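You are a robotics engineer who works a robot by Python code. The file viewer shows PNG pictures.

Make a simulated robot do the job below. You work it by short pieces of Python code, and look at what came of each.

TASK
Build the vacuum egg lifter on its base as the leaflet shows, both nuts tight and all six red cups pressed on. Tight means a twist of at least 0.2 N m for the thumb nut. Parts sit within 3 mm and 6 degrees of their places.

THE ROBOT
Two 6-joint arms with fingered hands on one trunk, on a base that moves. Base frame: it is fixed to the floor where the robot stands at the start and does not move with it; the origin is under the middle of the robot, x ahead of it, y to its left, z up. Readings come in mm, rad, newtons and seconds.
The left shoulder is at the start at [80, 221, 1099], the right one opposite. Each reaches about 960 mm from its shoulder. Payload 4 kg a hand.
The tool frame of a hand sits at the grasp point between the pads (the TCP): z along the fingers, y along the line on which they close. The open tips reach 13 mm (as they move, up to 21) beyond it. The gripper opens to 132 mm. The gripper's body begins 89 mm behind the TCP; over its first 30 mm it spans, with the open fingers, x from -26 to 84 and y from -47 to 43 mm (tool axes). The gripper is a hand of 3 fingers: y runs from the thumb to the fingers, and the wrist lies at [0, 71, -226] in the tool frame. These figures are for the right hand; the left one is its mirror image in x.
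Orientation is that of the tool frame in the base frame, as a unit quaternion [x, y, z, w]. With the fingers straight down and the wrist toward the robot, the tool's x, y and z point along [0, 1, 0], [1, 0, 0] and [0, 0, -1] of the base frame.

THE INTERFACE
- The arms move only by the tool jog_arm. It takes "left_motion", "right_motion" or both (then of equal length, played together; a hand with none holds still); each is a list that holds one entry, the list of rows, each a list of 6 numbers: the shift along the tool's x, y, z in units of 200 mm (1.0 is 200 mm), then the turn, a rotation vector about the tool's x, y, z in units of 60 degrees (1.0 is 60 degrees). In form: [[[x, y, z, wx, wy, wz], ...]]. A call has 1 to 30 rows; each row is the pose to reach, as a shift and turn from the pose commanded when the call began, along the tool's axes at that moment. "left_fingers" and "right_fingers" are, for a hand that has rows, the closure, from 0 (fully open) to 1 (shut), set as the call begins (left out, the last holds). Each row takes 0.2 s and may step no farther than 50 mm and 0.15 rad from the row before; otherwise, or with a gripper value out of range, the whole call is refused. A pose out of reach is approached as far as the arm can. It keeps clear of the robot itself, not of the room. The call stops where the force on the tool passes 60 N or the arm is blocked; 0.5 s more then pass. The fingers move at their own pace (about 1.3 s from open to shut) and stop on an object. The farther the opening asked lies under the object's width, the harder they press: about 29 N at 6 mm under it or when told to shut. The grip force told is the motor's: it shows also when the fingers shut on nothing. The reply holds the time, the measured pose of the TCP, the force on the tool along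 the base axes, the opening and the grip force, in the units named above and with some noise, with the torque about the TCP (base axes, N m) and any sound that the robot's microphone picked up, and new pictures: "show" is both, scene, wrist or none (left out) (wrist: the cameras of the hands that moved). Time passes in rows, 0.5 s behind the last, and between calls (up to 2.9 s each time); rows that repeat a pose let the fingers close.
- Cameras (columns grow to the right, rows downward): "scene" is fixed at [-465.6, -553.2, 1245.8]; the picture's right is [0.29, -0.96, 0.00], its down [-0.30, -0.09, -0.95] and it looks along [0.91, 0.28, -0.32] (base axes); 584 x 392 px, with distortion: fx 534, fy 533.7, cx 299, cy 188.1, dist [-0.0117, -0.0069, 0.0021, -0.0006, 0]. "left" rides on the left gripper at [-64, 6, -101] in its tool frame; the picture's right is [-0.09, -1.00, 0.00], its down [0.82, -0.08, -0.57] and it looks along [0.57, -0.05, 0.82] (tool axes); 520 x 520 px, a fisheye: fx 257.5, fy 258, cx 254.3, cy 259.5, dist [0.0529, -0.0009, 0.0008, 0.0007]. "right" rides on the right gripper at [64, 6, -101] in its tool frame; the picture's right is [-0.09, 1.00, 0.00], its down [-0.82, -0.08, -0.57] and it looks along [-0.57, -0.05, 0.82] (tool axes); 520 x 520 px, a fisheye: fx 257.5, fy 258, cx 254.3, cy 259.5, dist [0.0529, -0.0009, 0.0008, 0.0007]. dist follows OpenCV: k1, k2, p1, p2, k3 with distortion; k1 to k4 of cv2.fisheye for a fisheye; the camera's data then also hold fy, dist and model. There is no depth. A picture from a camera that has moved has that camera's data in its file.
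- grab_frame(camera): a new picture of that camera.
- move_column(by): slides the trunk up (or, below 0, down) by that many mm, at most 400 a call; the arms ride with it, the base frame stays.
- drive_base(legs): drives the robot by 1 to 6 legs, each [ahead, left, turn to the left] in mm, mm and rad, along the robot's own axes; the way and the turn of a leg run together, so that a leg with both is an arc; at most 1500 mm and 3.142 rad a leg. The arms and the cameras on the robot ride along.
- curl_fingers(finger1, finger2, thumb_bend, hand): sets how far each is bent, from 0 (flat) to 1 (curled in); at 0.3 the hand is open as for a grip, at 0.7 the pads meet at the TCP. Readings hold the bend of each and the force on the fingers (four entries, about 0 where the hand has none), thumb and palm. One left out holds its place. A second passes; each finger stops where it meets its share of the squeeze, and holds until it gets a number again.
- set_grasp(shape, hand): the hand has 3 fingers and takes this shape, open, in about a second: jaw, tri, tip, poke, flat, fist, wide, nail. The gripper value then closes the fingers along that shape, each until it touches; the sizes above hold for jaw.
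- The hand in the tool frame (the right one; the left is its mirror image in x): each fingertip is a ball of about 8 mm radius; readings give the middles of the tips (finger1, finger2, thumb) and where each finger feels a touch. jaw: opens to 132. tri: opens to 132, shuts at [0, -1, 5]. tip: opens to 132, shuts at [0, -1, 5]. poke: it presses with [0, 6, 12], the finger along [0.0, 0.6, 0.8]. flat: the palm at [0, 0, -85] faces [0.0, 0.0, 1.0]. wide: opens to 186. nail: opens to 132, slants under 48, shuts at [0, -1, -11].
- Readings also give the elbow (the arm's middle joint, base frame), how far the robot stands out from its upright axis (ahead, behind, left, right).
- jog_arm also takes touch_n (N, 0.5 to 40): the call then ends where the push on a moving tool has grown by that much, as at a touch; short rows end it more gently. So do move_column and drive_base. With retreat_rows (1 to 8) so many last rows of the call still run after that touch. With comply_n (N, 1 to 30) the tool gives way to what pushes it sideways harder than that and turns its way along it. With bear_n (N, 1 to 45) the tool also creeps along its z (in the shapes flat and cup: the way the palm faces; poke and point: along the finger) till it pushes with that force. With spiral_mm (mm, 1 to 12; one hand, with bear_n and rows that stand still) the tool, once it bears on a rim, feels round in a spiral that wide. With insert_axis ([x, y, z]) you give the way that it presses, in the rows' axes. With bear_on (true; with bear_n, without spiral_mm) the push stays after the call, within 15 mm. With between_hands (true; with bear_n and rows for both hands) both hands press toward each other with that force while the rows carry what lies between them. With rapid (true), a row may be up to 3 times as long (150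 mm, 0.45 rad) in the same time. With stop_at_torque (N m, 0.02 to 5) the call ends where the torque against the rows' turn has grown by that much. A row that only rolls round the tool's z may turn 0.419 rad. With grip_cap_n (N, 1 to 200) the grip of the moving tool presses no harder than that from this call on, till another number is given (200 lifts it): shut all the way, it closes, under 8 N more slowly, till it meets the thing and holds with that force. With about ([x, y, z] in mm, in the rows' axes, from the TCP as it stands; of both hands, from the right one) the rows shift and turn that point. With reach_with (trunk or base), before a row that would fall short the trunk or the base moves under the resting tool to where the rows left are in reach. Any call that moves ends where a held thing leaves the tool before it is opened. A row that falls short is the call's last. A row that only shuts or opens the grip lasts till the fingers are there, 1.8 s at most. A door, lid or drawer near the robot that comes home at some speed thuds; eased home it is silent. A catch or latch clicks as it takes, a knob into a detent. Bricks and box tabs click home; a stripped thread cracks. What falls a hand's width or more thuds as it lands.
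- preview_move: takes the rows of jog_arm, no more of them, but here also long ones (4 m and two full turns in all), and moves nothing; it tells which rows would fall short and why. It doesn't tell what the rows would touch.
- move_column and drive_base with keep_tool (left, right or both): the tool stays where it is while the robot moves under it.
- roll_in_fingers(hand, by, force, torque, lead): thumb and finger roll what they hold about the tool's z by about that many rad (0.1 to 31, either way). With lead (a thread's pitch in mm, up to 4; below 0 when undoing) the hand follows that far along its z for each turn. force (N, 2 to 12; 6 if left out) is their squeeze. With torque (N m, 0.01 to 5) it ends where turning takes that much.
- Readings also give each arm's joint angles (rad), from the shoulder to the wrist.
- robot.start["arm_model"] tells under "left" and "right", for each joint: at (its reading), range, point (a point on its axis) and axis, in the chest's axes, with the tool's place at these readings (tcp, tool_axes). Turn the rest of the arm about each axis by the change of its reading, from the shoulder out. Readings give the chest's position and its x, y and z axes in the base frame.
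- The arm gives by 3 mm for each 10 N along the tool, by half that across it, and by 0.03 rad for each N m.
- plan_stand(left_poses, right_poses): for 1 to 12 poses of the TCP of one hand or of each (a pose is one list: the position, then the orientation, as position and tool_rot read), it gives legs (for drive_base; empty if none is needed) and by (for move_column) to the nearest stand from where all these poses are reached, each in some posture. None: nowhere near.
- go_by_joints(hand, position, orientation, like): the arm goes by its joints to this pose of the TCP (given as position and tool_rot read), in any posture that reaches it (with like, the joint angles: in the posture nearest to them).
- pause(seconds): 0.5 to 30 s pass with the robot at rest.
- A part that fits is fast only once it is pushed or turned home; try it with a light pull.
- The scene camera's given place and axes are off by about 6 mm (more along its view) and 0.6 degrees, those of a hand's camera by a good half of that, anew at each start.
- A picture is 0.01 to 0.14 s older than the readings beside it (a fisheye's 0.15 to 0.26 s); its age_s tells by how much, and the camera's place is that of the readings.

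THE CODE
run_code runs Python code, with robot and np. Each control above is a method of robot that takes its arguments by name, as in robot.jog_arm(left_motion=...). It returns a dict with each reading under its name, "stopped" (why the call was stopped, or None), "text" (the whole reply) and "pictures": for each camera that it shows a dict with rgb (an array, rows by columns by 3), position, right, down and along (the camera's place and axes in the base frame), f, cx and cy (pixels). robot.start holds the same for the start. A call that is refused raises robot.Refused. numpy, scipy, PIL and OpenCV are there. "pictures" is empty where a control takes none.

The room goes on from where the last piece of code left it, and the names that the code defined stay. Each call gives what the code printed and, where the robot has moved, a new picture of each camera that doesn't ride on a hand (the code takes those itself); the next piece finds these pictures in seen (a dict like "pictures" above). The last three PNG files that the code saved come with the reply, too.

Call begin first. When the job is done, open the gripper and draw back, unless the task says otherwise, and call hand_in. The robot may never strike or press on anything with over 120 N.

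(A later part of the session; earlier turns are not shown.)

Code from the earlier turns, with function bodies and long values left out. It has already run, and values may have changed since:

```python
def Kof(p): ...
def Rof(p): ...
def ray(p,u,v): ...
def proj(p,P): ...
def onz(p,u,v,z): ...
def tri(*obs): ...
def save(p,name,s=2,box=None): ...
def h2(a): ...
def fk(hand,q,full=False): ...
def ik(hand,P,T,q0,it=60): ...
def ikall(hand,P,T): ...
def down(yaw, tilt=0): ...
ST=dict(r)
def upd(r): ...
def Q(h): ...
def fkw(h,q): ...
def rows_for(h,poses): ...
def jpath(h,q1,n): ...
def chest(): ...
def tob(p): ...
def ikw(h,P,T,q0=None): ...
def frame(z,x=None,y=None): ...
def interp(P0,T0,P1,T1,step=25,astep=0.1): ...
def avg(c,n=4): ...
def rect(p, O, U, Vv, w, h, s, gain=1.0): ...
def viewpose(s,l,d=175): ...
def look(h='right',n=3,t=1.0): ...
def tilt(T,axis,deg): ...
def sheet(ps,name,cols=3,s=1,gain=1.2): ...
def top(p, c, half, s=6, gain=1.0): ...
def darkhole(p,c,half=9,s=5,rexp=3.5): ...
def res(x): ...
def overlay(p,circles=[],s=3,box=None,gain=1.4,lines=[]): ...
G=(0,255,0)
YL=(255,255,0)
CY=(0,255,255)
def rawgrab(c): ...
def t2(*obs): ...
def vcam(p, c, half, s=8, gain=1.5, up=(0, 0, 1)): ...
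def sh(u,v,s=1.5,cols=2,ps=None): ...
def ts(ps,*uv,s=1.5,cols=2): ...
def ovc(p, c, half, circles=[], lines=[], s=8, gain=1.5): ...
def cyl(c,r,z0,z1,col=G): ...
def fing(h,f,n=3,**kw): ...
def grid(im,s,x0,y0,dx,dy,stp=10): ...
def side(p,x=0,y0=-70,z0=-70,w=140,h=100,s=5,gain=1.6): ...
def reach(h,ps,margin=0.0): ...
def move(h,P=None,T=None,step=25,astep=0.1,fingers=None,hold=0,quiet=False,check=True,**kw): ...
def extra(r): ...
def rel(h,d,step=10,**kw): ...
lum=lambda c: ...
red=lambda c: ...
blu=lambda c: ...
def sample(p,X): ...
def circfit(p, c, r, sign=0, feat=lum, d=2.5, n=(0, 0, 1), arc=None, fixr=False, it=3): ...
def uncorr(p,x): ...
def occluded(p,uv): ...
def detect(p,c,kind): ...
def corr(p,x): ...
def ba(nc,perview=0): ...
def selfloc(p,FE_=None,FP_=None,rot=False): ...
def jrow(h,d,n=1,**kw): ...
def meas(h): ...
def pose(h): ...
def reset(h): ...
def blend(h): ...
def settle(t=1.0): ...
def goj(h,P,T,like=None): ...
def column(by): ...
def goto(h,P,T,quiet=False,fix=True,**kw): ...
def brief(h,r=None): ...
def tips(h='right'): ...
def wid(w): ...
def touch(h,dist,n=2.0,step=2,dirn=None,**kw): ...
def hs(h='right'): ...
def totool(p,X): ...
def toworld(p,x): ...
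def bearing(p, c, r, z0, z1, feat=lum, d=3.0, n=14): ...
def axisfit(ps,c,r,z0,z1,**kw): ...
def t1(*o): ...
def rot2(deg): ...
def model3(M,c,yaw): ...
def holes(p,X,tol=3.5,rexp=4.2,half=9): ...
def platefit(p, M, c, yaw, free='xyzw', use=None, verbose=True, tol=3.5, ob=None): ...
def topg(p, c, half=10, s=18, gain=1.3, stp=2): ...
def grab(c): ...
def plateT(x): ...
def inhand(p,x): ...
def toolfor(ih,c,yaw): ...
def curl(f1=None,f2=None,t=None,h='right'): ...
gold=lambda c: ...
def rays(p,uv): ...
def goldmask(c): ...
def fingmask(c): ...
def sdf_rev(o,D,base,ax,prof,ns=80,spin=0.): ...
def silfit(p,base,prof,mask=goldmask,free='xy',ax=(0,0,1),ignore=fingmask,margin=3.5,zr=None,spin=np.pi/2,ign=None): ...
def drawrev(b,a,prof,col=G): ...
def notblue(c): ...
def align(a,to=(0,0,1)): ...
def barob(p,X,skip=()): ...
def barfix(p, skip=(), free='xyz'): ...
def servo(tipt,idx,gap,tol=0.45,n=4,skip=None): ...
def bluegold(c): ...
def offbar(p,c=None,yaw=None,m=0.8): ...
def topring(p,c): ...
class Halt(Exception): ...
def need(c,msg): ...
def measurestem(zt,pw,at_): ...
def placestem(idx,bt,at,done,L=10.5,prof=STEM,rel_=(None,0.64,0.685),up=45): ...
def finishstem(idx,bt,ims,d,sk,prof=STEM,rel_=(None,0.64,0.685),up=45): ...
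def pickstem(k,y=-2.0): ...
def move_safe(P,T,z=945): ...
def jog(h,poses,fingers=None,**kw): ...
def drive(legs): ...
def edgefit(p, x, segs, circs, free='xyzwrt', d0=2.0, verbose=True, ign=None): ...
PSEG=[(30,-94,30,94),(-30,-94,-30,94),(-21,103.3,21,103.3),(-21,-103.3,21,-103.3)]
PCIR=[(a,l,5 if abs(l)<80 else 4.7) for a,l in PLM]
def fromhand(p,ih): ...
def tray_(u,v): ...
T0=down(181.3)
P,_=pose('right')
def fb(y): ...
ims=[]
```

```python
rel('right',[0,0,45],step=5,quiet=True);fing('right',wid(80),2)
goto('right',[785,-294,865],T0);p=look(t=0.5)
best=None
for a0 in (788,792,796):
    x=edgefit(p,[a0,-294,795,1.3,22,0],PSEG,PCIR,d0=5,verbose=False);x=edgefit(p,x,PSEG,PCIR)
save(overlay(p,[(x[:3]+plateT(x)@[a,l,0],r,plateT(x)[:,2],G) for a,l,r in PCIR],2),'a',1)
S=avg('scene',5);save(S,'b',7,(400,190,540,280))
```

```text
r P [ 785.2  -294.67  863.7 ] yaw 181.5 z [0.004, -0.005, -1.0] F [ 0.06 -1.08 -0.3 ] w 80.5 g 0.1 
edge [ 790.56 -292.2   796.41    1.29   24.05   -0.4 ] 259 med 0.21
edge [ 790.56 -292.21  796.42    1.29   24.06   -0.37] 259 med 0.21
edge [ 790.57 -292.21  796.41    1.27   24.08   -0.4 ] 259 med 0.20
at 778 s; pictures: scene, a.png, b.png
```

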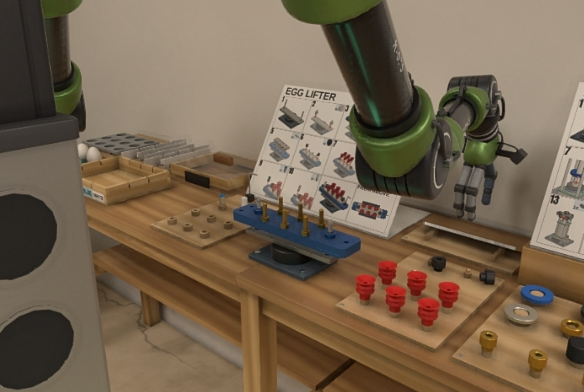

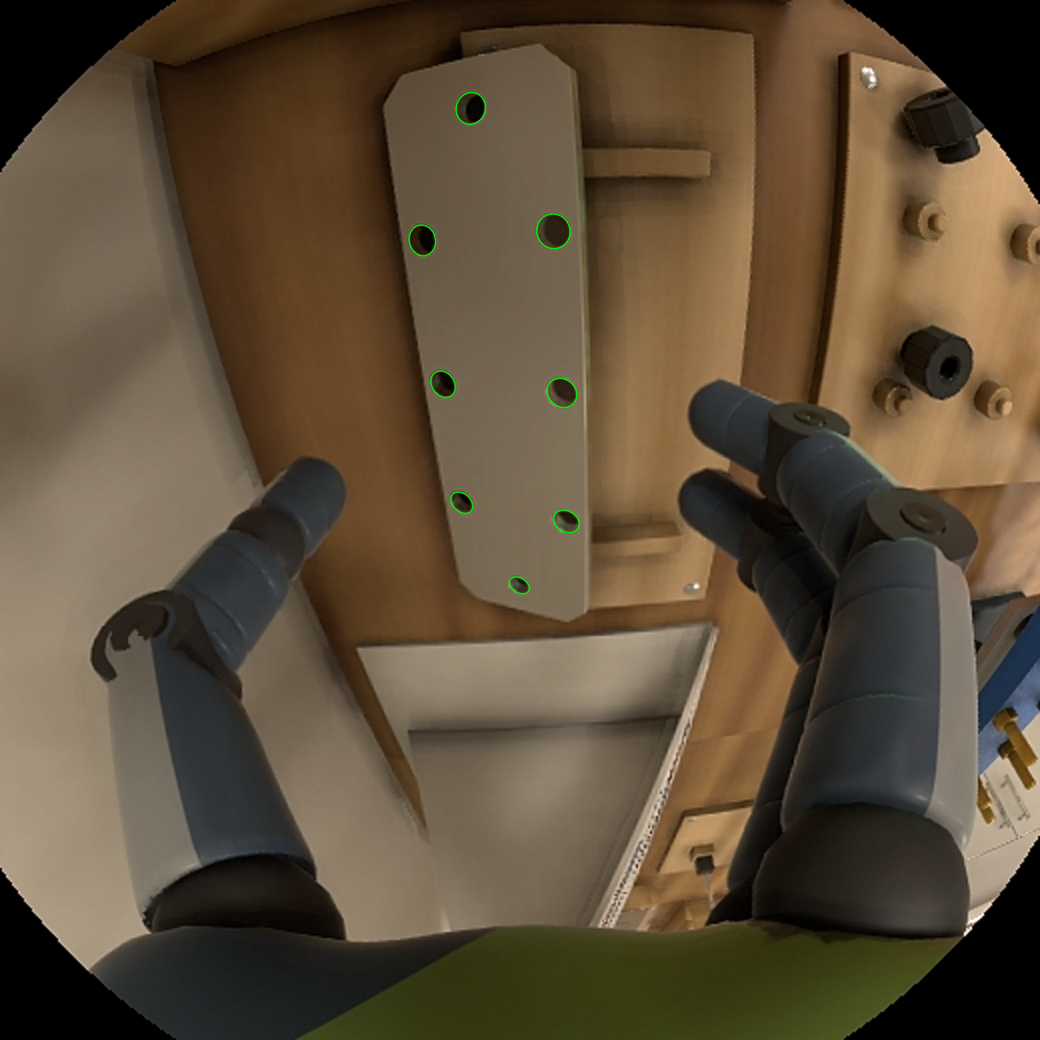

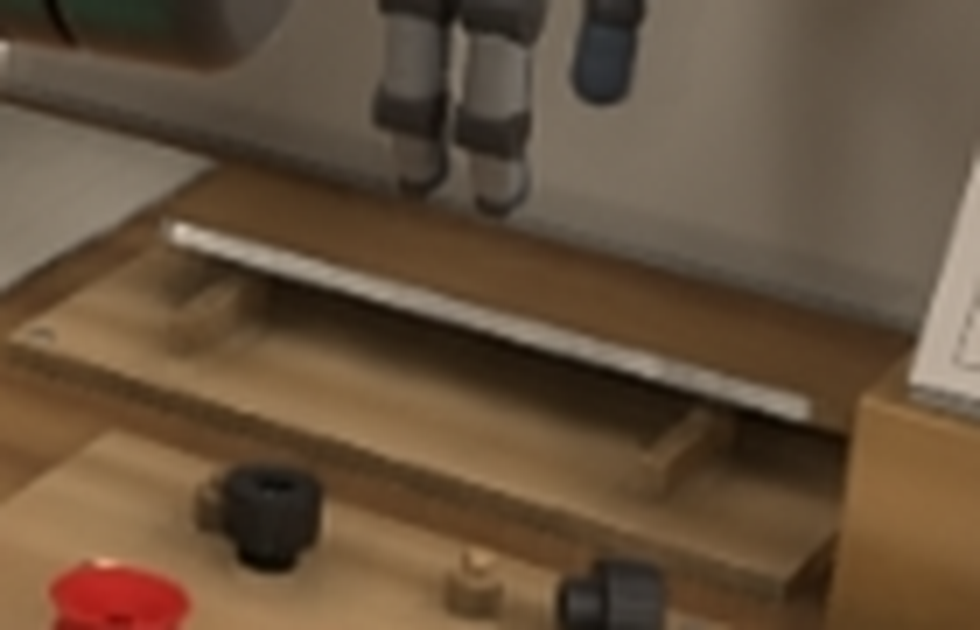

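```python
XP=x.copy();HP=x[:3]+plateT(x)@[-22,0,0];print(HP)
fing('right',wid(80),1,grip_cap_n=28)
move('right',[705,-293,870],T0,quiet=True)
curl(0.85,0.85,0.33);hs()
tt=np.array(ST['right_fingertips'][2]);T1=tilt(T0,T0[:,0],-4);print(T1[:,2])
goto('right',np.array([772.3,-292.7,826])-T1@tt,T1,step=8)
p=look(t=0.5);x=edgefit(p,XP,PSEG,PCIR);HP=x[:3]+plateT(x)@[-22,0,0];print(HP,tips())
save(overlay(p,[(HP,5,plateT(x)[:,2],G),(tips()[2],8,None,CY),(np.r_[tips()[2][:2],811],8,None,YL)],3,(30,120,400,400)),'a',1)
```

```text
[ 770.49 -292.67  805.38]
  w 46.8 g 0.0 ff [0.0, 0.0, 0.1, 0.1, 0.0, 0.0] tips [[12.7, -13.1, -14.7], [-12.1, -13.1, -15.4], [0.2, -70.2, 3.9]] F [-0.91 -0.42  0.2 ] Tq [ 0.04 -0.01  0.  ]
[-0.07 -0.   -1.  ]
r P [ 700.19 -295.03  835.1 ] yaw 181.5 z [-0.068, 0.007, -0.998] F [ 0.28  0.35 -0.1 ] w 45.8 g 0.0 
edge [ 792.48 -292.37  795.62    1.18   24.68   -0.44] 206 med 0.14
[ 772.5  -292.78  804.81] [[ 717.51 -305.91  849.69]
 [ 717.12 -282.21  849.49]
 [ 771.71 -292.79  826.13]]
at 784 s; pictures: scene, a.png
```

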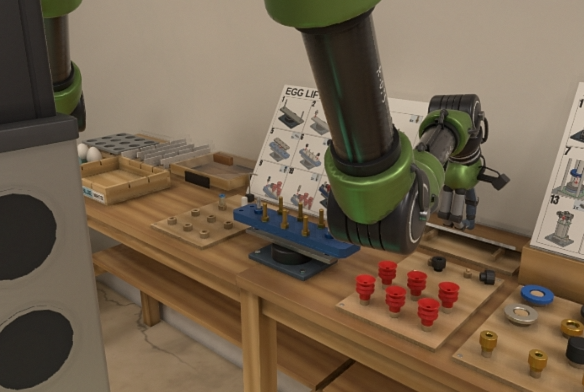

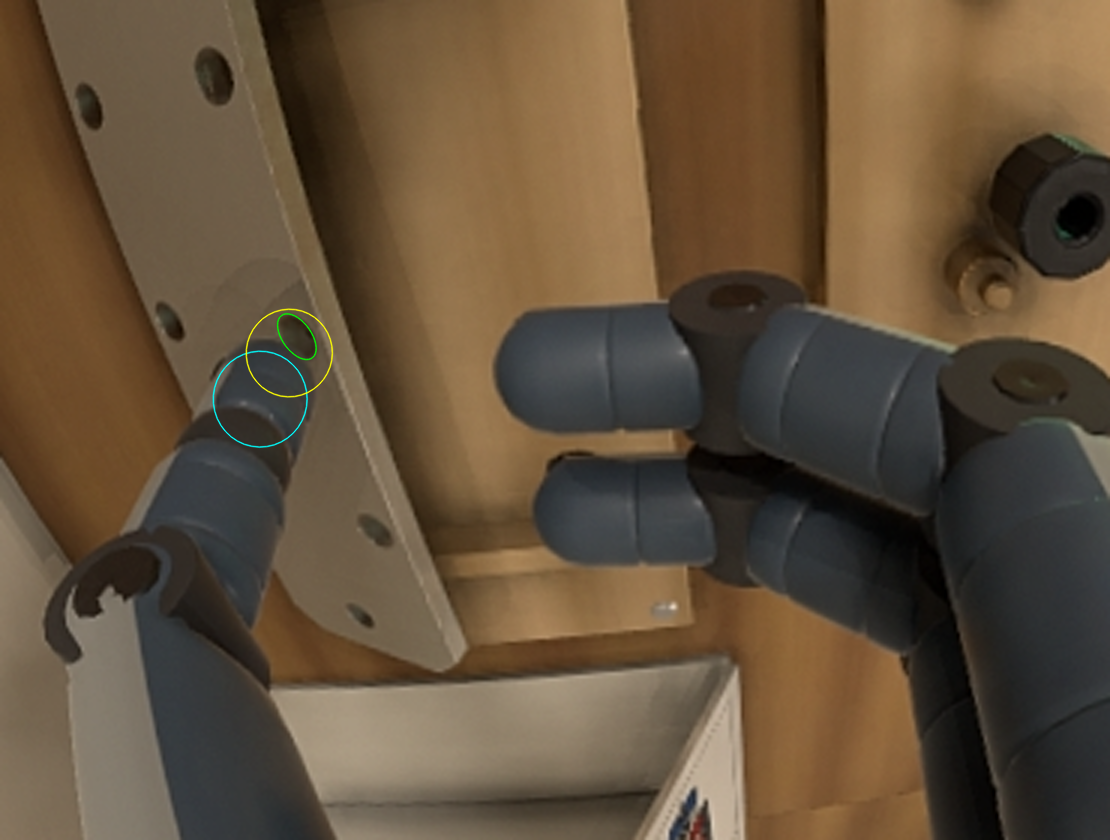

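```python
rel('right',[1.5,0,0],quiet=True)
r=touch('right',20,2,1);hs();print(tips()[2])
p=look(t=0.5);x=edgefit(p,x,PSEG,PCIR);im1=overlay(p,[],2,(30,60,400,400))
need(r['stopped'],'no touch')
P,T=pose('right');r=jog('right',[(P+[-1.0*(i+1),0,0],T) for i in range(13)],bear_n=5);brief('right',r);hs();print(tips()[2])
p=look(t=0.5);sheet([im1,overlay(p,[],2,(30,60,400,400))],'a',2,1,1)
```

```text
r P [ 705.41 -293.7   820.5 ] yaw 181.3 z [-0.061, 0.007, -0.998] F [-0.47 -0.88  3.6 ] w 45.9 g 1.2 ["stopped in row 17 (right hand): the force on the tool changed by as much as was asked; the commanded pose now lies on the row's line, as far along as the tool got"]
  w 45.9 g 1.2 ff [0.1, 0.1, 0.0, 0.1, 3.2, 0.0] tips [[11.9, -14.2, -15.9], [-11.8, -14.4, -15.6], [0.1, -68.9, 5.2]] F [-0.47 -0.88  3.6 ] Tq [-0.01 -0.24 -0.05]
[ 773.85 -292.14  811.1 ]
edge [ 792.14 -292.47  794.98    2.1    24.72    0.8 ] 80 med 0.21
r P [ 693.87 -293.78  821.2 ] yaw 181.3 z [-0.044, 0.001, -0.999] F [ 3.19 -1.16  8.8 ] w 48.2 g 4.9 []
  w 48.2 g 4.9 ff [0.1, 0.0, 0.0, 0.0, 10.6, 0.1] tips [[11.9, -14.2, -15.9], [-11.8, -14.4, -15.6], [0.6, -73.9, 5.0]] F [ 3.19 -1.16  8.8 ] Tq [ 0.03 -0.77 -0.04]
[ 767.47 -292.66  812.96]
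at 793 s; pictures: scene, a.png
```

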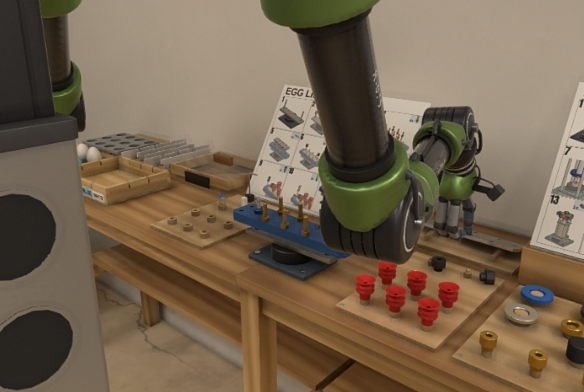

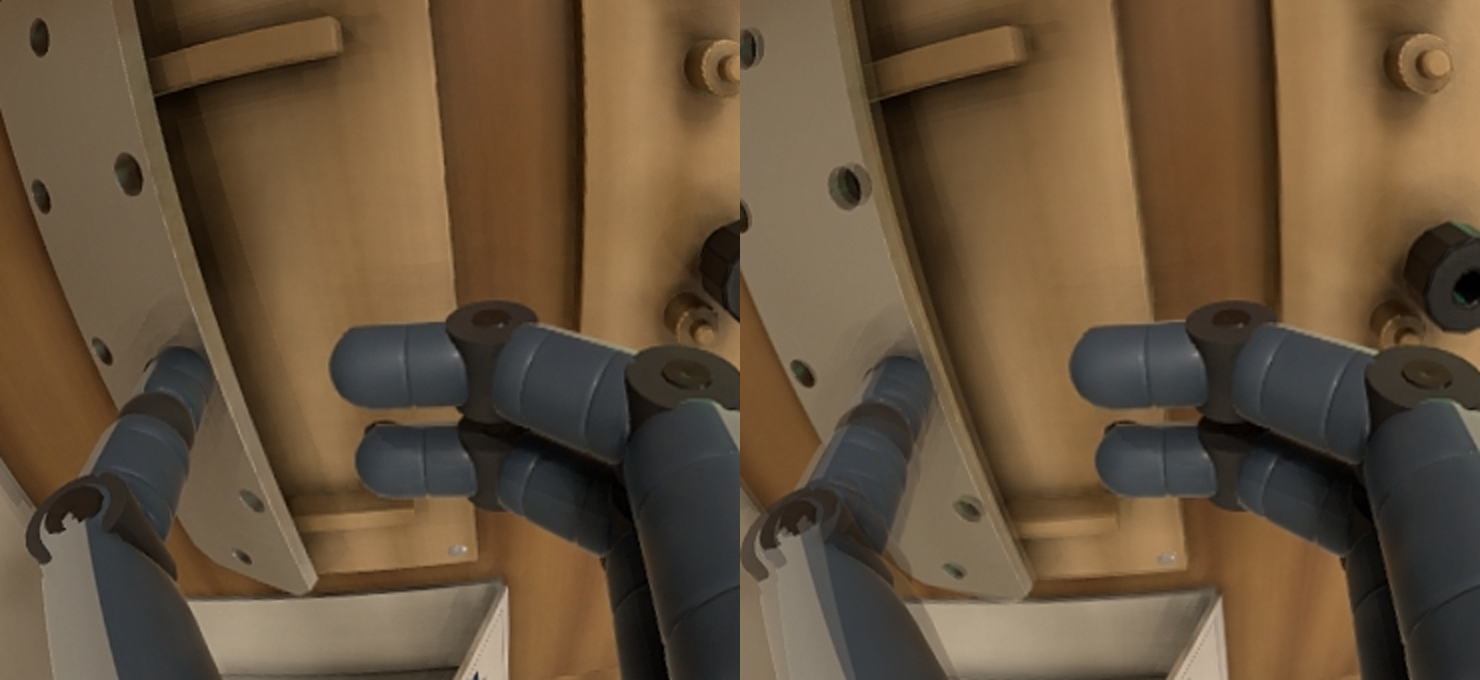

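```python
p=look(t=1,n=1);hs();brief('right');print(tips()[2])
for r0 in (0,8,16): x=edgefit(p,[786,-292.3,800,1.3,r0,0],PSEG,PCIR,d0=6,verbose=False);x=edgefit(p,x,PSEG,PCIR)
save(p,'a',2);S=avg('scene',3);save(S,'b',7,(400,190,540,280))
```

```text
w 48.0 g 3.4 ff [0.0, 0.1, 0.0, 0.1, 7.2, 0.1] tips [[11.9, -14.2, -15.9], [-11.8, -14.4, -15.6], [0.8, -72.9, 2.2]] F [ 0.04 -0.31  6.7 ] Tq [ 0.01 -0.58  0.04]
r P [ 691.8  -292.65  819.9 ] yaw 181.3 z [-0.044, 0.001, -0.999] F [ 0.04 -0.31  6.7 ] w 48.0 g 3.4 
[ 764.09 -292.95  812.61]
edge [ 783.14 -291.74  800.92   -0.45    4.02   -0.1 ] 174 med 0.16
edge [ 785.41 -291.45  800.96   -0.36    8.11   -0.13] 203 med 0.15
edge [ 785.39 -291.45  800.99   -0.37    8.13   -0.12] 204 med 0.16
at 794 s; pictures: scene, a.png, b.png
```

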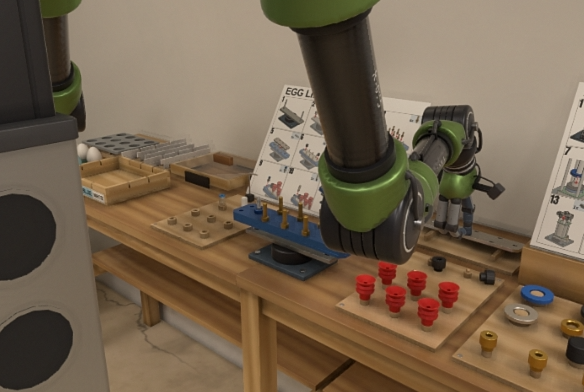

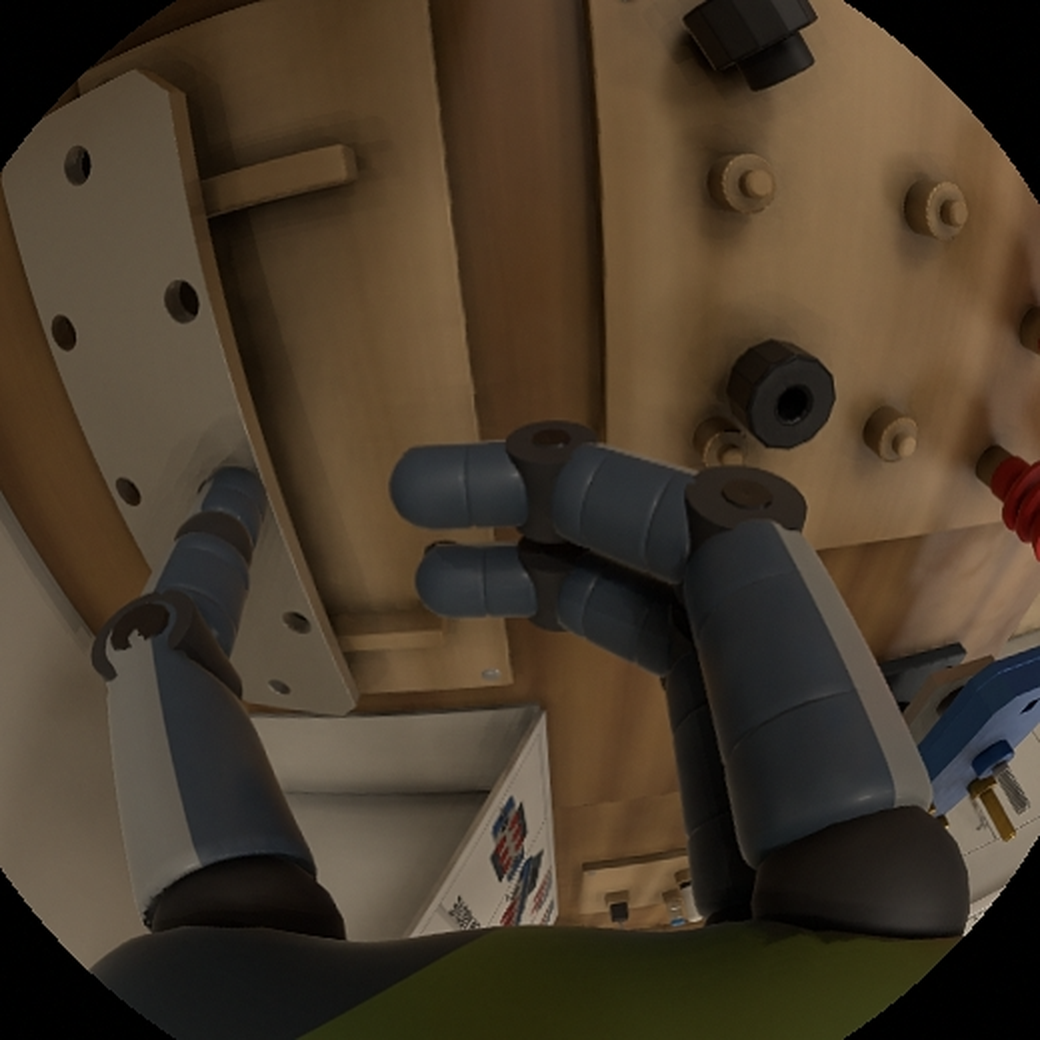

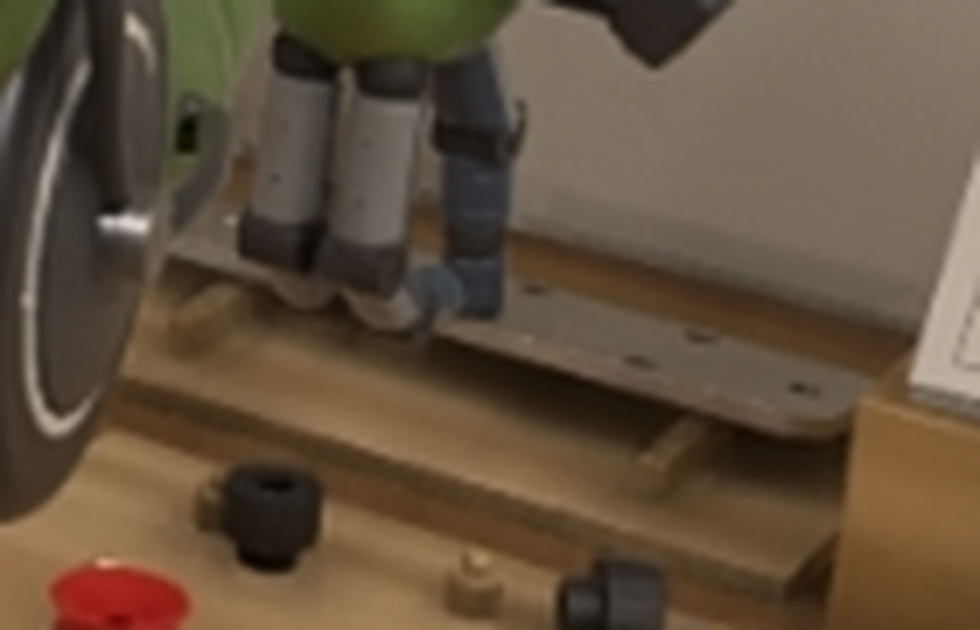

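```python
reset('right');P,T=pose('right');r=jog('right',[(P+[-1.0*(i+1),0,0],T) for i in range(17)],bear_n=4);brief('right',r);hs();print(tips()[2])
p=look(t=1,n=1);im1=overlay(p,[],2,(30,60,400,400))
x=edgefit(p,[768,-291.5,804,-0.4,0,0],PSEG,PCIR,d0=6,verbose=False);x=edgefit(p,x,PSEG,PCIR)
need(abs(x[4])<4,'not level')
reset('right');P,T=pose('right');d=x[0]-749;r=jog('right',[(P+[-d*(i+1)/16,0,0],T) for i in range(16)],bear_n=3);brief('right',r);hs();print(tips()[2])
p=look(t=1,n=1);sheet([im1,overlay(p,[],2,(30,60,400,400))],'a',2,1,1)
x=edgefit(p,[749,-291.5,804,x[3],0,0],PSEG,PCIR,d0=6,verbose=False);x=edgefit(p,x,PSEG,PCIR)
```

```text
r P [ 674.04 -292.44  819.2 ] yaw 181.3 z [-0.056, 0.002, -0.998] F [ 1.69 -0.54  3.3 ] w 48.3 g 1.9 []
  w 48.3 g 1.9 ff [0.0, 0.0, 0.1, 0.0, 3.6, 0.0] tips [[11.9, -14.2, -15.9], [-11.8, -14.4, -15.6], [-0.4, -73.8, 2.0]] F [ 1.69 -0.54  3.3 ] Tq [ 0.01 -0.31 -0.01]
[ 747.59 -290.32  813.11]
edge [ 767.92 -291.36  806.37   -0.12   -1.05   -0.27] 63 med 0.30
r P [ 654.29 -294.81  804.  ] yaw 181.5 z [-0.067, -0.001, -0.998] F [1.26 0.37 1.1 ] w 45.8 g 0.9 []
  w 45.8 g 0.9 ff [0.1, 0.0, 0.0, 0.0, 1.6, 0.0] tips [[11.9, -14.2, -15.9], [-11.8, -14.4, -15.6], [0.2, -71.5, 2.9]] F [1.26 0.37 1.1 ] Tq [ 0.01 -0.14  0.  ]
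[ 725.42 -293.15  796.35]
edge [ 751.06 -291.31  802.46   -0.32    0.54   -0.43] 36 med 0.18
at 803 s; pictures: scene, a.png
```

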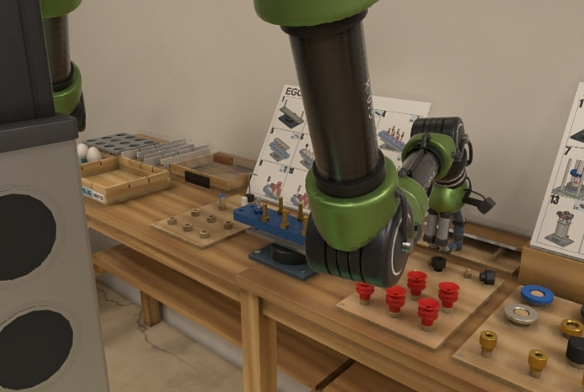

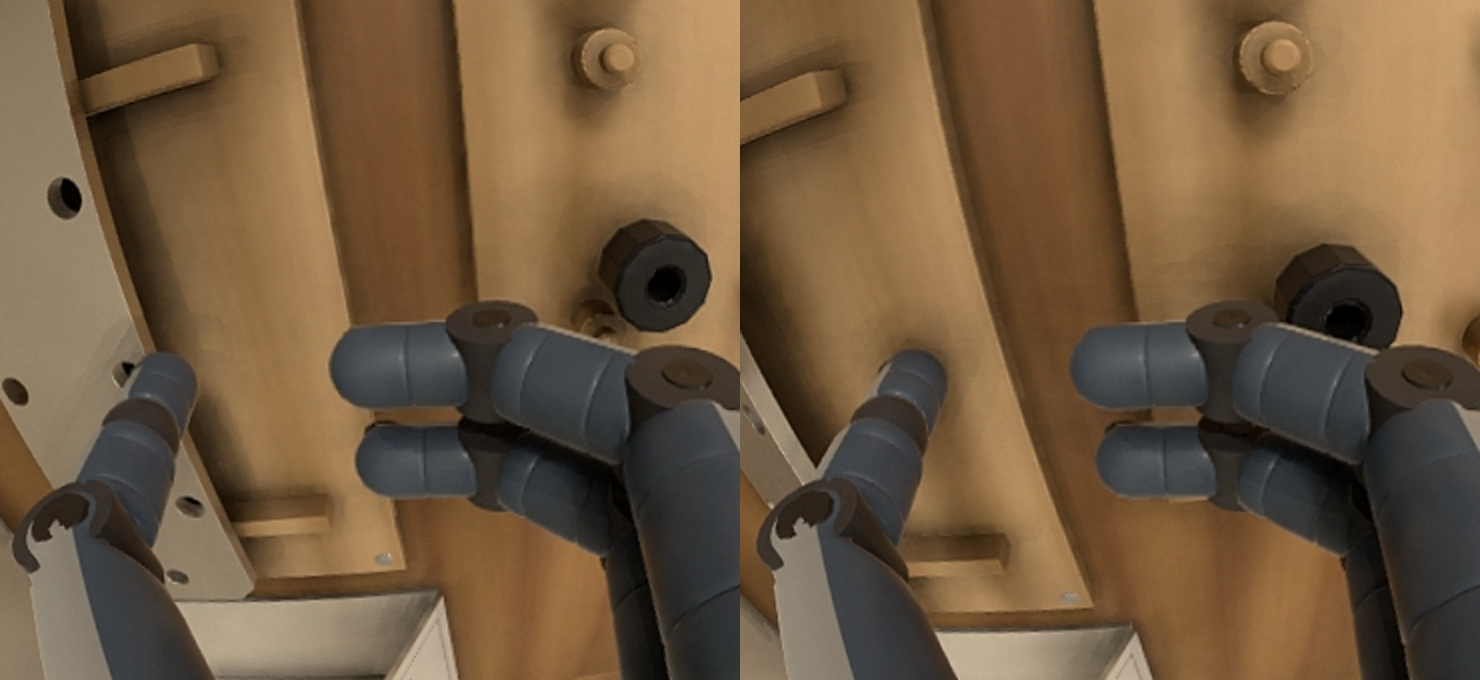

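```python
rel('right',[0,0,45],step=6,quiet=True)
goto('right',[730,-294,865],T1,step=10);p=look(t=0.5)
def findplate(p,starts):
    best=None
    for s0 in starts:
        try:
            x=edgefit(p,s0,PSEG,PCIR,d0=6,verbose=False);x=edgefit(p,x,PSEG,PCIR,d0=3,verbose=False);x=edgefit(p,x,PSEG,PCIR,verbose=False)
        except Exception as e: continue
        # score: holes darker/different than plate
        R=plateT(x);t=np.linspace(0,2*np.pi,12,endpoint=False);sc=0
        for a,l,r in PCIR:
            c=np.array([a,l,0.]);u=np.c_[np.cos(t),np.sin(t),0*t]
            i=sample(p,((c+(r-1.2)*u)@R.T+x[:3])[None])[0];o=sample(p,((c+(r+1.2)*u)@R.T+x[:3])[None])[0];sc+=min(40,np.linalg.norm(i-o,axis=1).mean())-o.std(0).mean()
        if best is None or sc>best[0]: best=(sc,x)
    x=edgefit(p,best[1],PSEG,PCIR);print('score',best[0]);return x
x=findplate(p,[[a0,-292,796+(790-a0)*0.3,y0,r0,0] for a0,r0 in ((778,35),(783,30),(788,26),(793,23),(798,20)) for y0 in (-2,1.5)])
save(overlay(p,[(x[:3]+plateT(x)@[a,l,0],r,plateT(x)[:,2],G) for a,l,r in PCIR],2),'a',1)
```

```text
r P [ 730.79 -293.45  864.2 ] yaw 181.4 z [-0.068, -0.0, -0.998] F [ 0.1   0.49 -0.2 ] w 45.2 g 0.0 
edge [ 792.36 -292.77  795.95    1.27   23.68   -0.42] 232 med 0.18
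score 300.07486
at 811 s; pictures: scene, a.png
```

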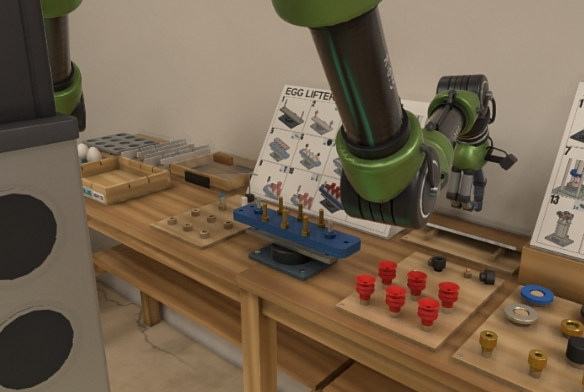

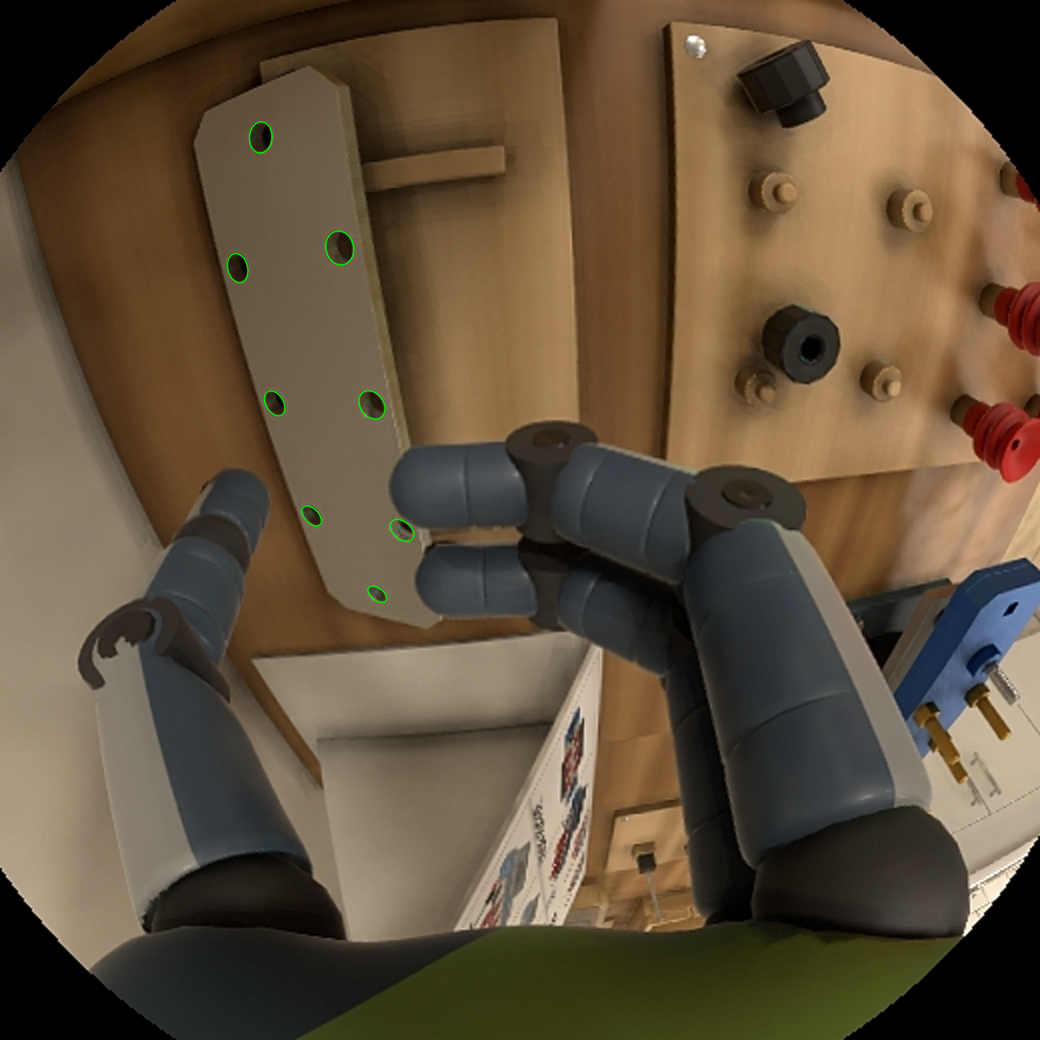

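```python
HP=x[:3]+plateT(x)@[-22,0,0];print(HP)
tt=np.array(ST['right_fingertips'][2])
goto('right',np.array([HP[0]+1.2,HP[1],822])-T1@tt,T1,step=8)
r=touch('right',16,2,1);hs();print(tips()[2]);need(r['stopped'],'no touch')
P,T=pose('right');r=jog('right',[(P+[-0.8*(i+1),0,0],T) for i in range(24)],bear_n=11,bear_on=True);brief('right',r);hs();print(tips()[2])
p=look(t=0.5,n=1);hs();x=findplate(p,[[a0,-292,803,0,r0,0] for a0,r0 in ((772,0),(777,0),(782,2),(787,8))])
save(overlay(p,[(x[:3]+plateT(x)@[a,l,0],r,plateT(x)[:,2],G) for a,l,r in PCIR],2),'a',1)
```

```text
[ 772.22 -293.22  804.79]
r P [ 701.08 -295.05  831.5 ] yaw 181.0 z [-0.073, 0.001, -0.997] F [ 0.03 -0.54  0.7 ] w 45.2 g 0.1 
r P [ 702.21 -293.21  822.4 ] yaw 180.8 z [-0.072, 0.002, -0.997] F [ 0.8  -0.29  0.9 ] w 45.9 g 1.3 ["stopped in row 10 (right hand): the force on the tool changed by as much as was asked; the commanded pose now lies on the row's line, as far along as the tool got"]
  w 45.9 g 1.3 ff [0.0, 0.0, 0.0, 0.1, 1.1, 0.0] tips [[11.9, -14.2, -15.9], [-11.8, -14.4, -15.6], [-0.4, -71.8, 3.1]] F [ 0.8  -0.29  0.9 ] Tq [-0.02 -0.06  0.  ]
[ 773.59 -291.76  814.17]
r P [ 686.  -293.7  812.6] yaw 180.9 z [-0.036, 0.006, -0.999] F [ 6.93 -1.62  8.8 ] w 55.8 g 6.5 []
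  w 55.8 g 6.5 ff [0.1, 0.0, 0.0, 0.1, 13.0, 0.0] tips [[11.9, -14.2, -15.9], [-11.8, -14.4, -15.6], [0.4, -82.6, -2.2]] F [ 6.93 -1.62  8.8 ] Tq [-0.03 -0.92 -0.1 ]
[ 768.62 -292.78  811.81]
  w 56.0 g 6.6 ff [0.0, 0.1, 0.1, 0.0, 13.1, 0.0] tips [[11.9, -14.2, -15.9], [-11.8, -14.4, -15.6], [0.4, -82.6, -2.2]] F [ 7.23 -0.6   9.4 ] Tq [ 0.01 -0.91 -0.09]
edge [ 785.57 -294.56  804.54    1.39    7.64   -0.5 ] 136 med 0.12
score 51.739708
at 822 s; pictures: scene, a.png
```

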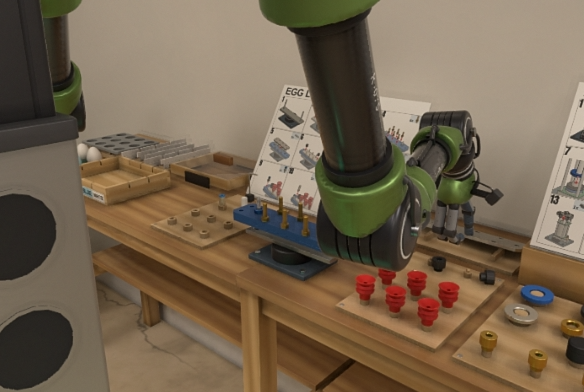

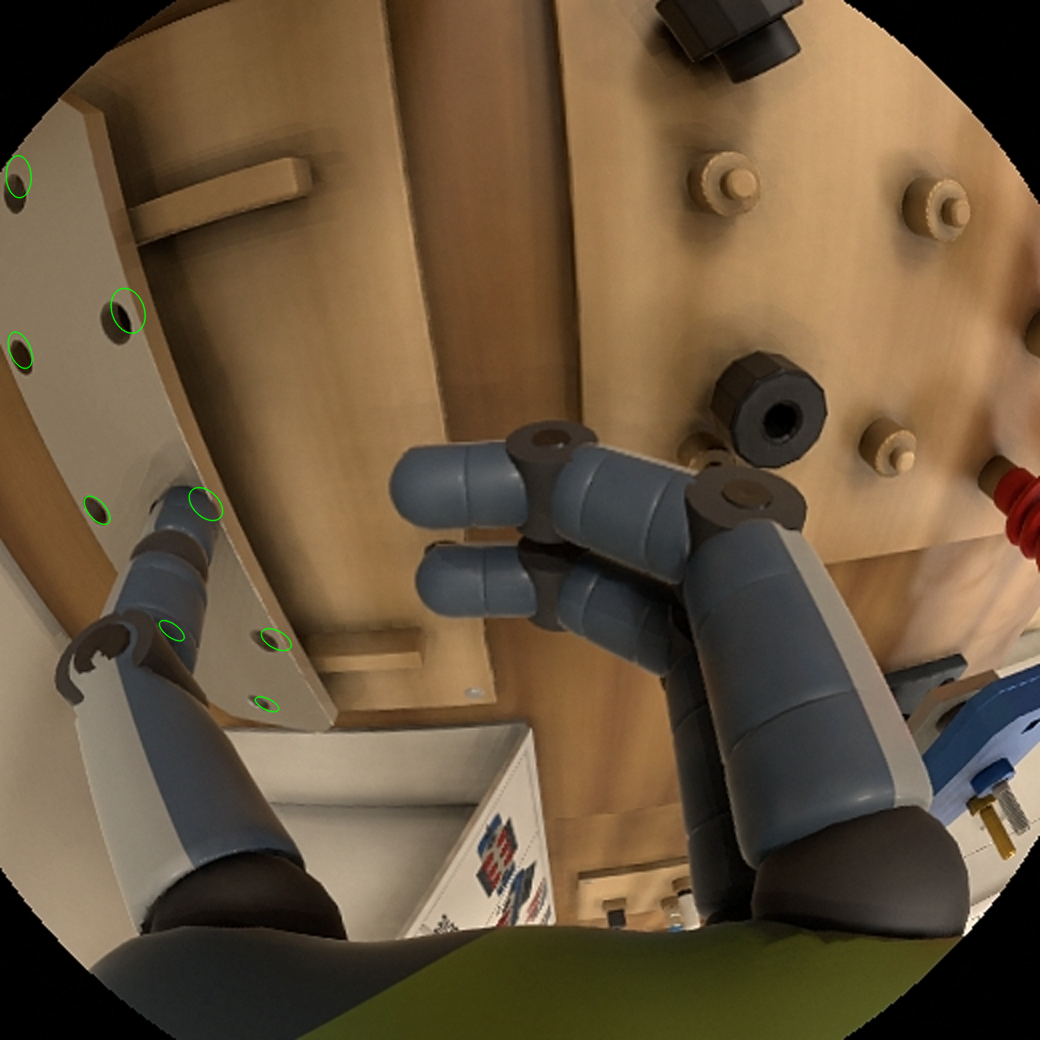

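```python
reset('right');P,T=pose('right');r=jog('right',[(P+[-0.9*(i+1),0,0],T) for i in range(20)],bear_n=11,bear_on=True);brief('right',r);hs();print(tips()[2])
p=look(t=0.5,n=1);hs();a0=tips()[2][0]+22
x=findplate(p,[[a0+da,-292,804,y0,0,0] for da in (-4,0,4) for y0 in (-2,1.5)])
save(overlay(p,[(x[:3]+plateT(x)@[a,l,0],r,plateT(x)[:,2],G) for a,l,r in PCIR],2),'a',1)
```

```text
r P [ 665.37 -295.38  814.1 ] yaw 181.1 z [-0.036, 0.003, -0.999] F [ 2.91  0.14 12.2 ] w 54.4 g 6.2 []
  w 54.4 g 6.2 ff [0.1, 0.1, 0.1, 0.0, 12.0, 0.1] tips [[11.9, -14.2, -15.9], [-11.8, -14.4, -15.6], [0.5, -81.6, -0.5]] F [ 2.91  0.14 12.2 ] Tq [-0.   -1.02  0.05]
[ 746.93 -294.34  811.7 ]
  w 54.4 g 6.1 ff [0.1, 0.0, 0.0, 0.0, 12.4, 0.0] tips [[11.9, -14.2, -15.9], [-11.8, -14.4, -15.6], [0.5, -81.6, -0.5]] F [ 3.71 -0.15 11.7 ] Tq [ 0.03 -1.01  0.01]
edge [ 773.71 -292.69  804.29    2.28   -0.14   -0.  ] 168 med 0.11
score 160.31783
at 826 s; pictures: scene, a.png
```

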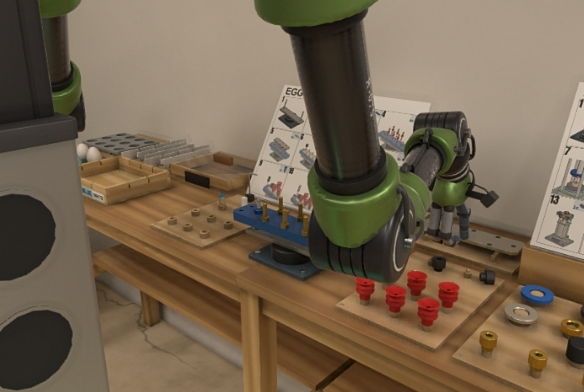

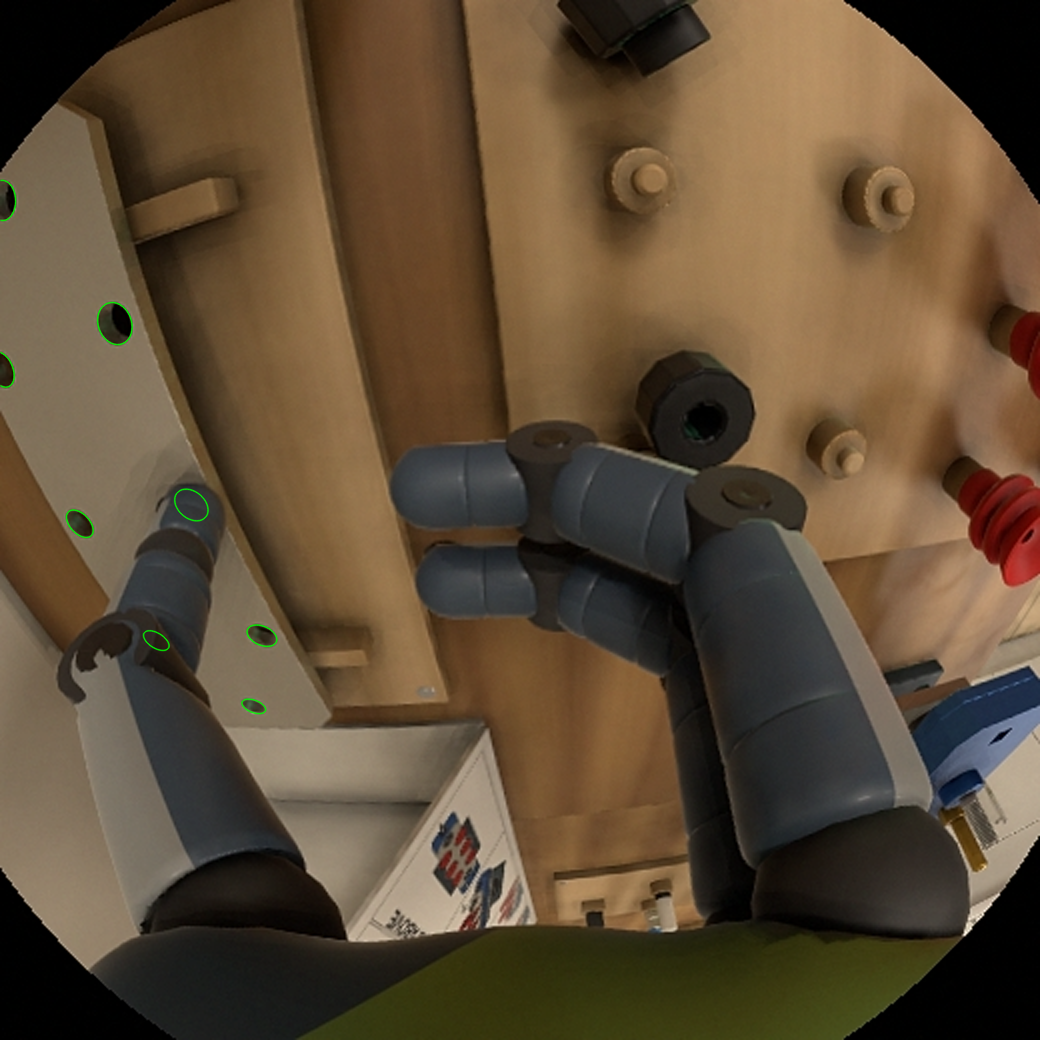

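```python
reset('right');P,T=pose('right');r=jog('right',[(P+[-1.0*(i+1),0,0],T) for i in range(21)],bear_n=11,bear_on=True);brief('right',r);hs();print(tips()[2])
p=look(t=0.5,n=1);a0=tips()[2][0]+26
x=findplate(p,[[a0+da,-292,804,y0,0,0] for da in (-4,0,4) for y0 in (0,3)])
need(x[0]<764,'not on rails')
reset('right');rel('right',[8,0,9],step=1.5);rel('right',[0,0,40],step=6,quiet=True)
fing('right',wid(74),3,grip_cap_n=6)
goto('right',[x[0],x[1],865],T0,step=10);p=look(t=0.5)
x=findplate(p,[[x[0]+da,x[1],804,x[3],0,0] for da in (-5,0,5)])
save(overlay(p,[(x[:3]+plateT(x)@[a,l,0],r,plateT(x)[:,2],G) for a,l,r in PCIR],2),'a',1)
```

```text
r P [ 645.71 -294.39  814.3 ] yaw 180.9 z [-0.037, 0.004, -0.999] F [ 3.95  0.29 10.3 ] w 53.3 g 6.1 []
  w 53.3 g 6.1 ff [0.0, 0.0, 0.0, 0.0, 11.8, 0.0] tips [[11.9, -14.2, -15.9], [-11.8, -14.4, -15.6], [0.2, -80.5, -0.8]] F [ 3.95  0.29 10.3 ] Tq [ 0.02 -0.95 -0.02]
[ 726.18 -293.3   812.1 ]
edge [ 752.65 -291.74  804.43    2.2    -0.07    0.  ] 177 med 0.12
score 139.33449
r P [ 651.57 -292.99  818.4 ] yaw 181.1 z [-0.058, 0.005, -0.998] F [ 1.87 -0.23  5.1 ] w 49.3 g 2.8 []
r P [ 752.53 -293.46  866.7 ] yaw 181.0 z [0.003, 0.001, -1.0] F [-0.33 -0.48 -0.1 ] w 73.8 g 0.0 
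edge [ 751.03 -291.26  804.7     2.26   -0.03   -0.05] 262 med 0.17
score 303.75766
at 843 s; pictures: scene, a.png
```

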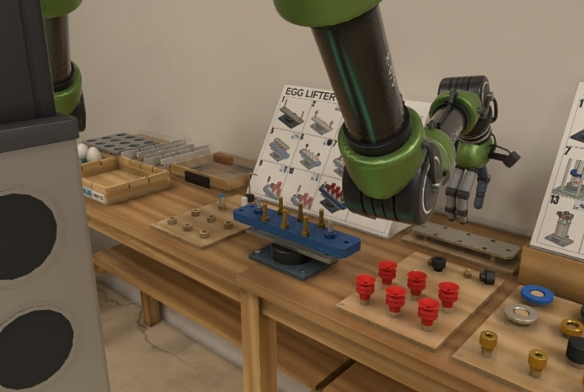

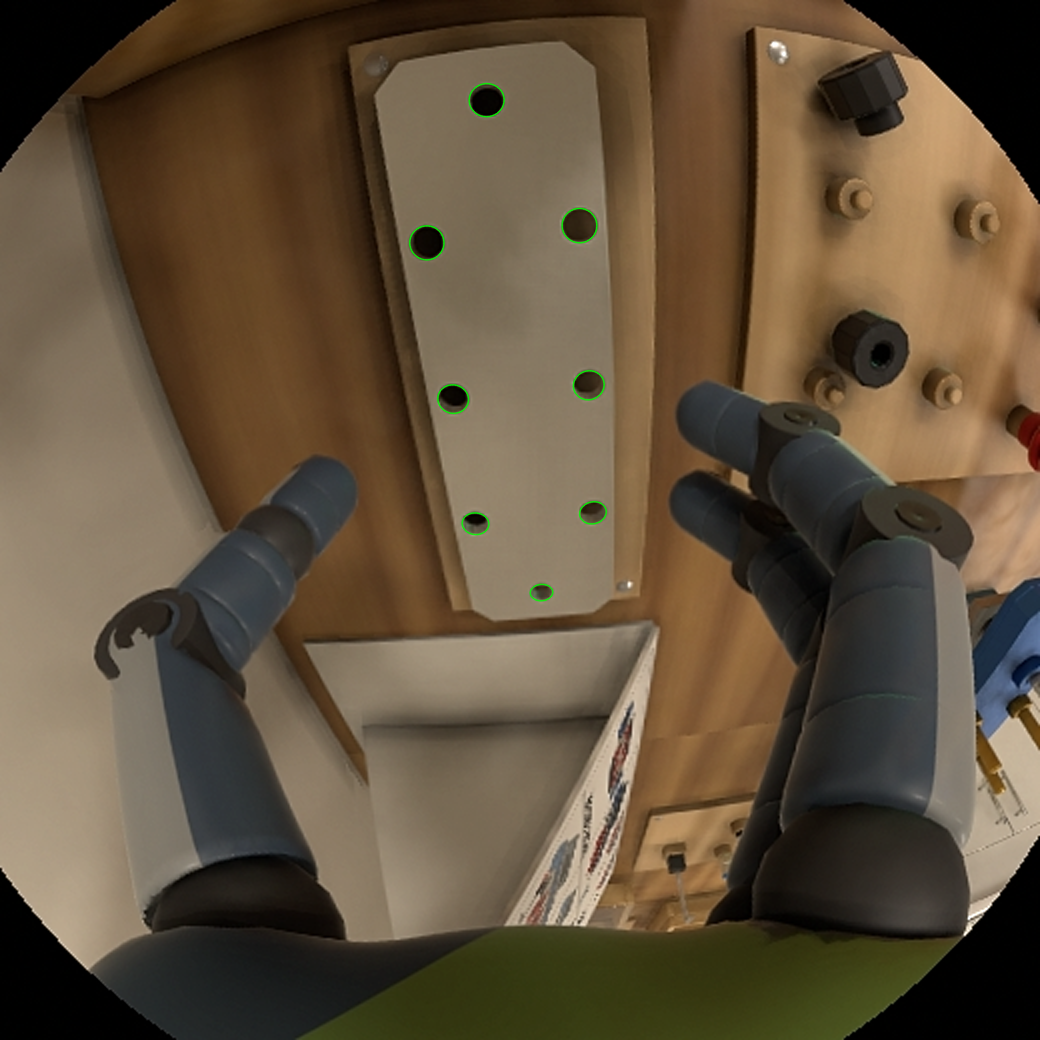

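```python
x=edgefit(p,np.r_[x[:4],0,0],PSEG,PCIR,'xyzw');T=down(180+x[3])
r=move('right',np.r_[x[:2],825],T,step=5,touch_n=3,fingers=wid(68));need(not r['stopped'],'touch')
r=move('right',np.r_[x[:2],808.6],T,step=2,touch_n=2.5);need(not r['stopped'],'touch')
for k in range(3):
    p=look();x=edgefit(p,x,PSEG,PCIR,'xyzw');d=totool(p,x[:3])-[0,-0.4,4.0];print(d)
    if abs(d).max()<0.8: break
    rel('right',T@d*0.8,quiet=True)
fing('right',wid(64),2,grip_cap_n=4);hs()
r=fing('right',1.0,4,grip_cap_n=4);hs()
p=look();hs();x=edgefit(p,x,PSEG,PCIR);ih=inhand(p,x);print(ih[0]);save(p,'a',1.5)
```

```text
edge [ 751.03 -291.24  804.67    2.26    0.      0.  ] 263 med 0.17
r P [ 750.11 -292.05  826.  ] yaw 182.0 z [0.005, 0.004, -1.0] F [ 0.6  -0.82 -0.5 ] w 67.2 g 0.2 []
r P [ 750.68 -293.99  808.8 ] yaw 182.0 z [0.005, 0.004, -1.0] F [-0.51 -0.57  0.  ] w 67.2 g 0.0 []
edge [ 750.92 -291.64  804.69    2.23    0.      0.  ] 235 med 0.15
[-1.6  -0.11  0.18]
edge [ 750.14 -290.97  804.31    2.25    0.      0.  ] 236 med 0.15
[-0.82  0.91  0.44]
edge [ 750.59 -291.31  804.71    2.2     0.      0.  ] 234 med 0.15
[0.16 0.46 0.57]
  w 63.9 g 0.1 ff [0.0, 0.0, 0.0, 0.1, 0.1, 0.0] tips [[12.1, 40.1, 6.2], [-12.2, 39.2, 5.1], [0.6, -40.5, 4.7]] F [ 0.01  0.22 -0.2 ] Tq [ 0.02  0.01 -0.02]
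  w 56.5 g 3.3 ff [2.1, 2.2, 0.0, 0.0, 3.9, 0.0] tips [[11.8, 35.7, 5.0], [-11.9, 35.7, 5.3], [-0.6, -37.6, 4.4]] F [-0.21  0.45 -0.4 ] Tq [ 0.04 -0.01  0.01]
  w 56.5 g 4.8 ff [2.0, 2.3, 0.2, 0.0, 3.8, 0.0] tips [[11.8, 35.7, 5.0], [-11.9, 35.7, 5.3], [-0.6, -37.6, 4.4]] F [-0.61  0.6  -0.2 ] Tq [0.01 0.   0.01]
edge [ 751.75 -291.29  804.72    2.03   -0.03   -0.03] 232 med 0.16
[ 0.19 -1.17  4.43]
at 854 s; pictures: scene, a.png
```

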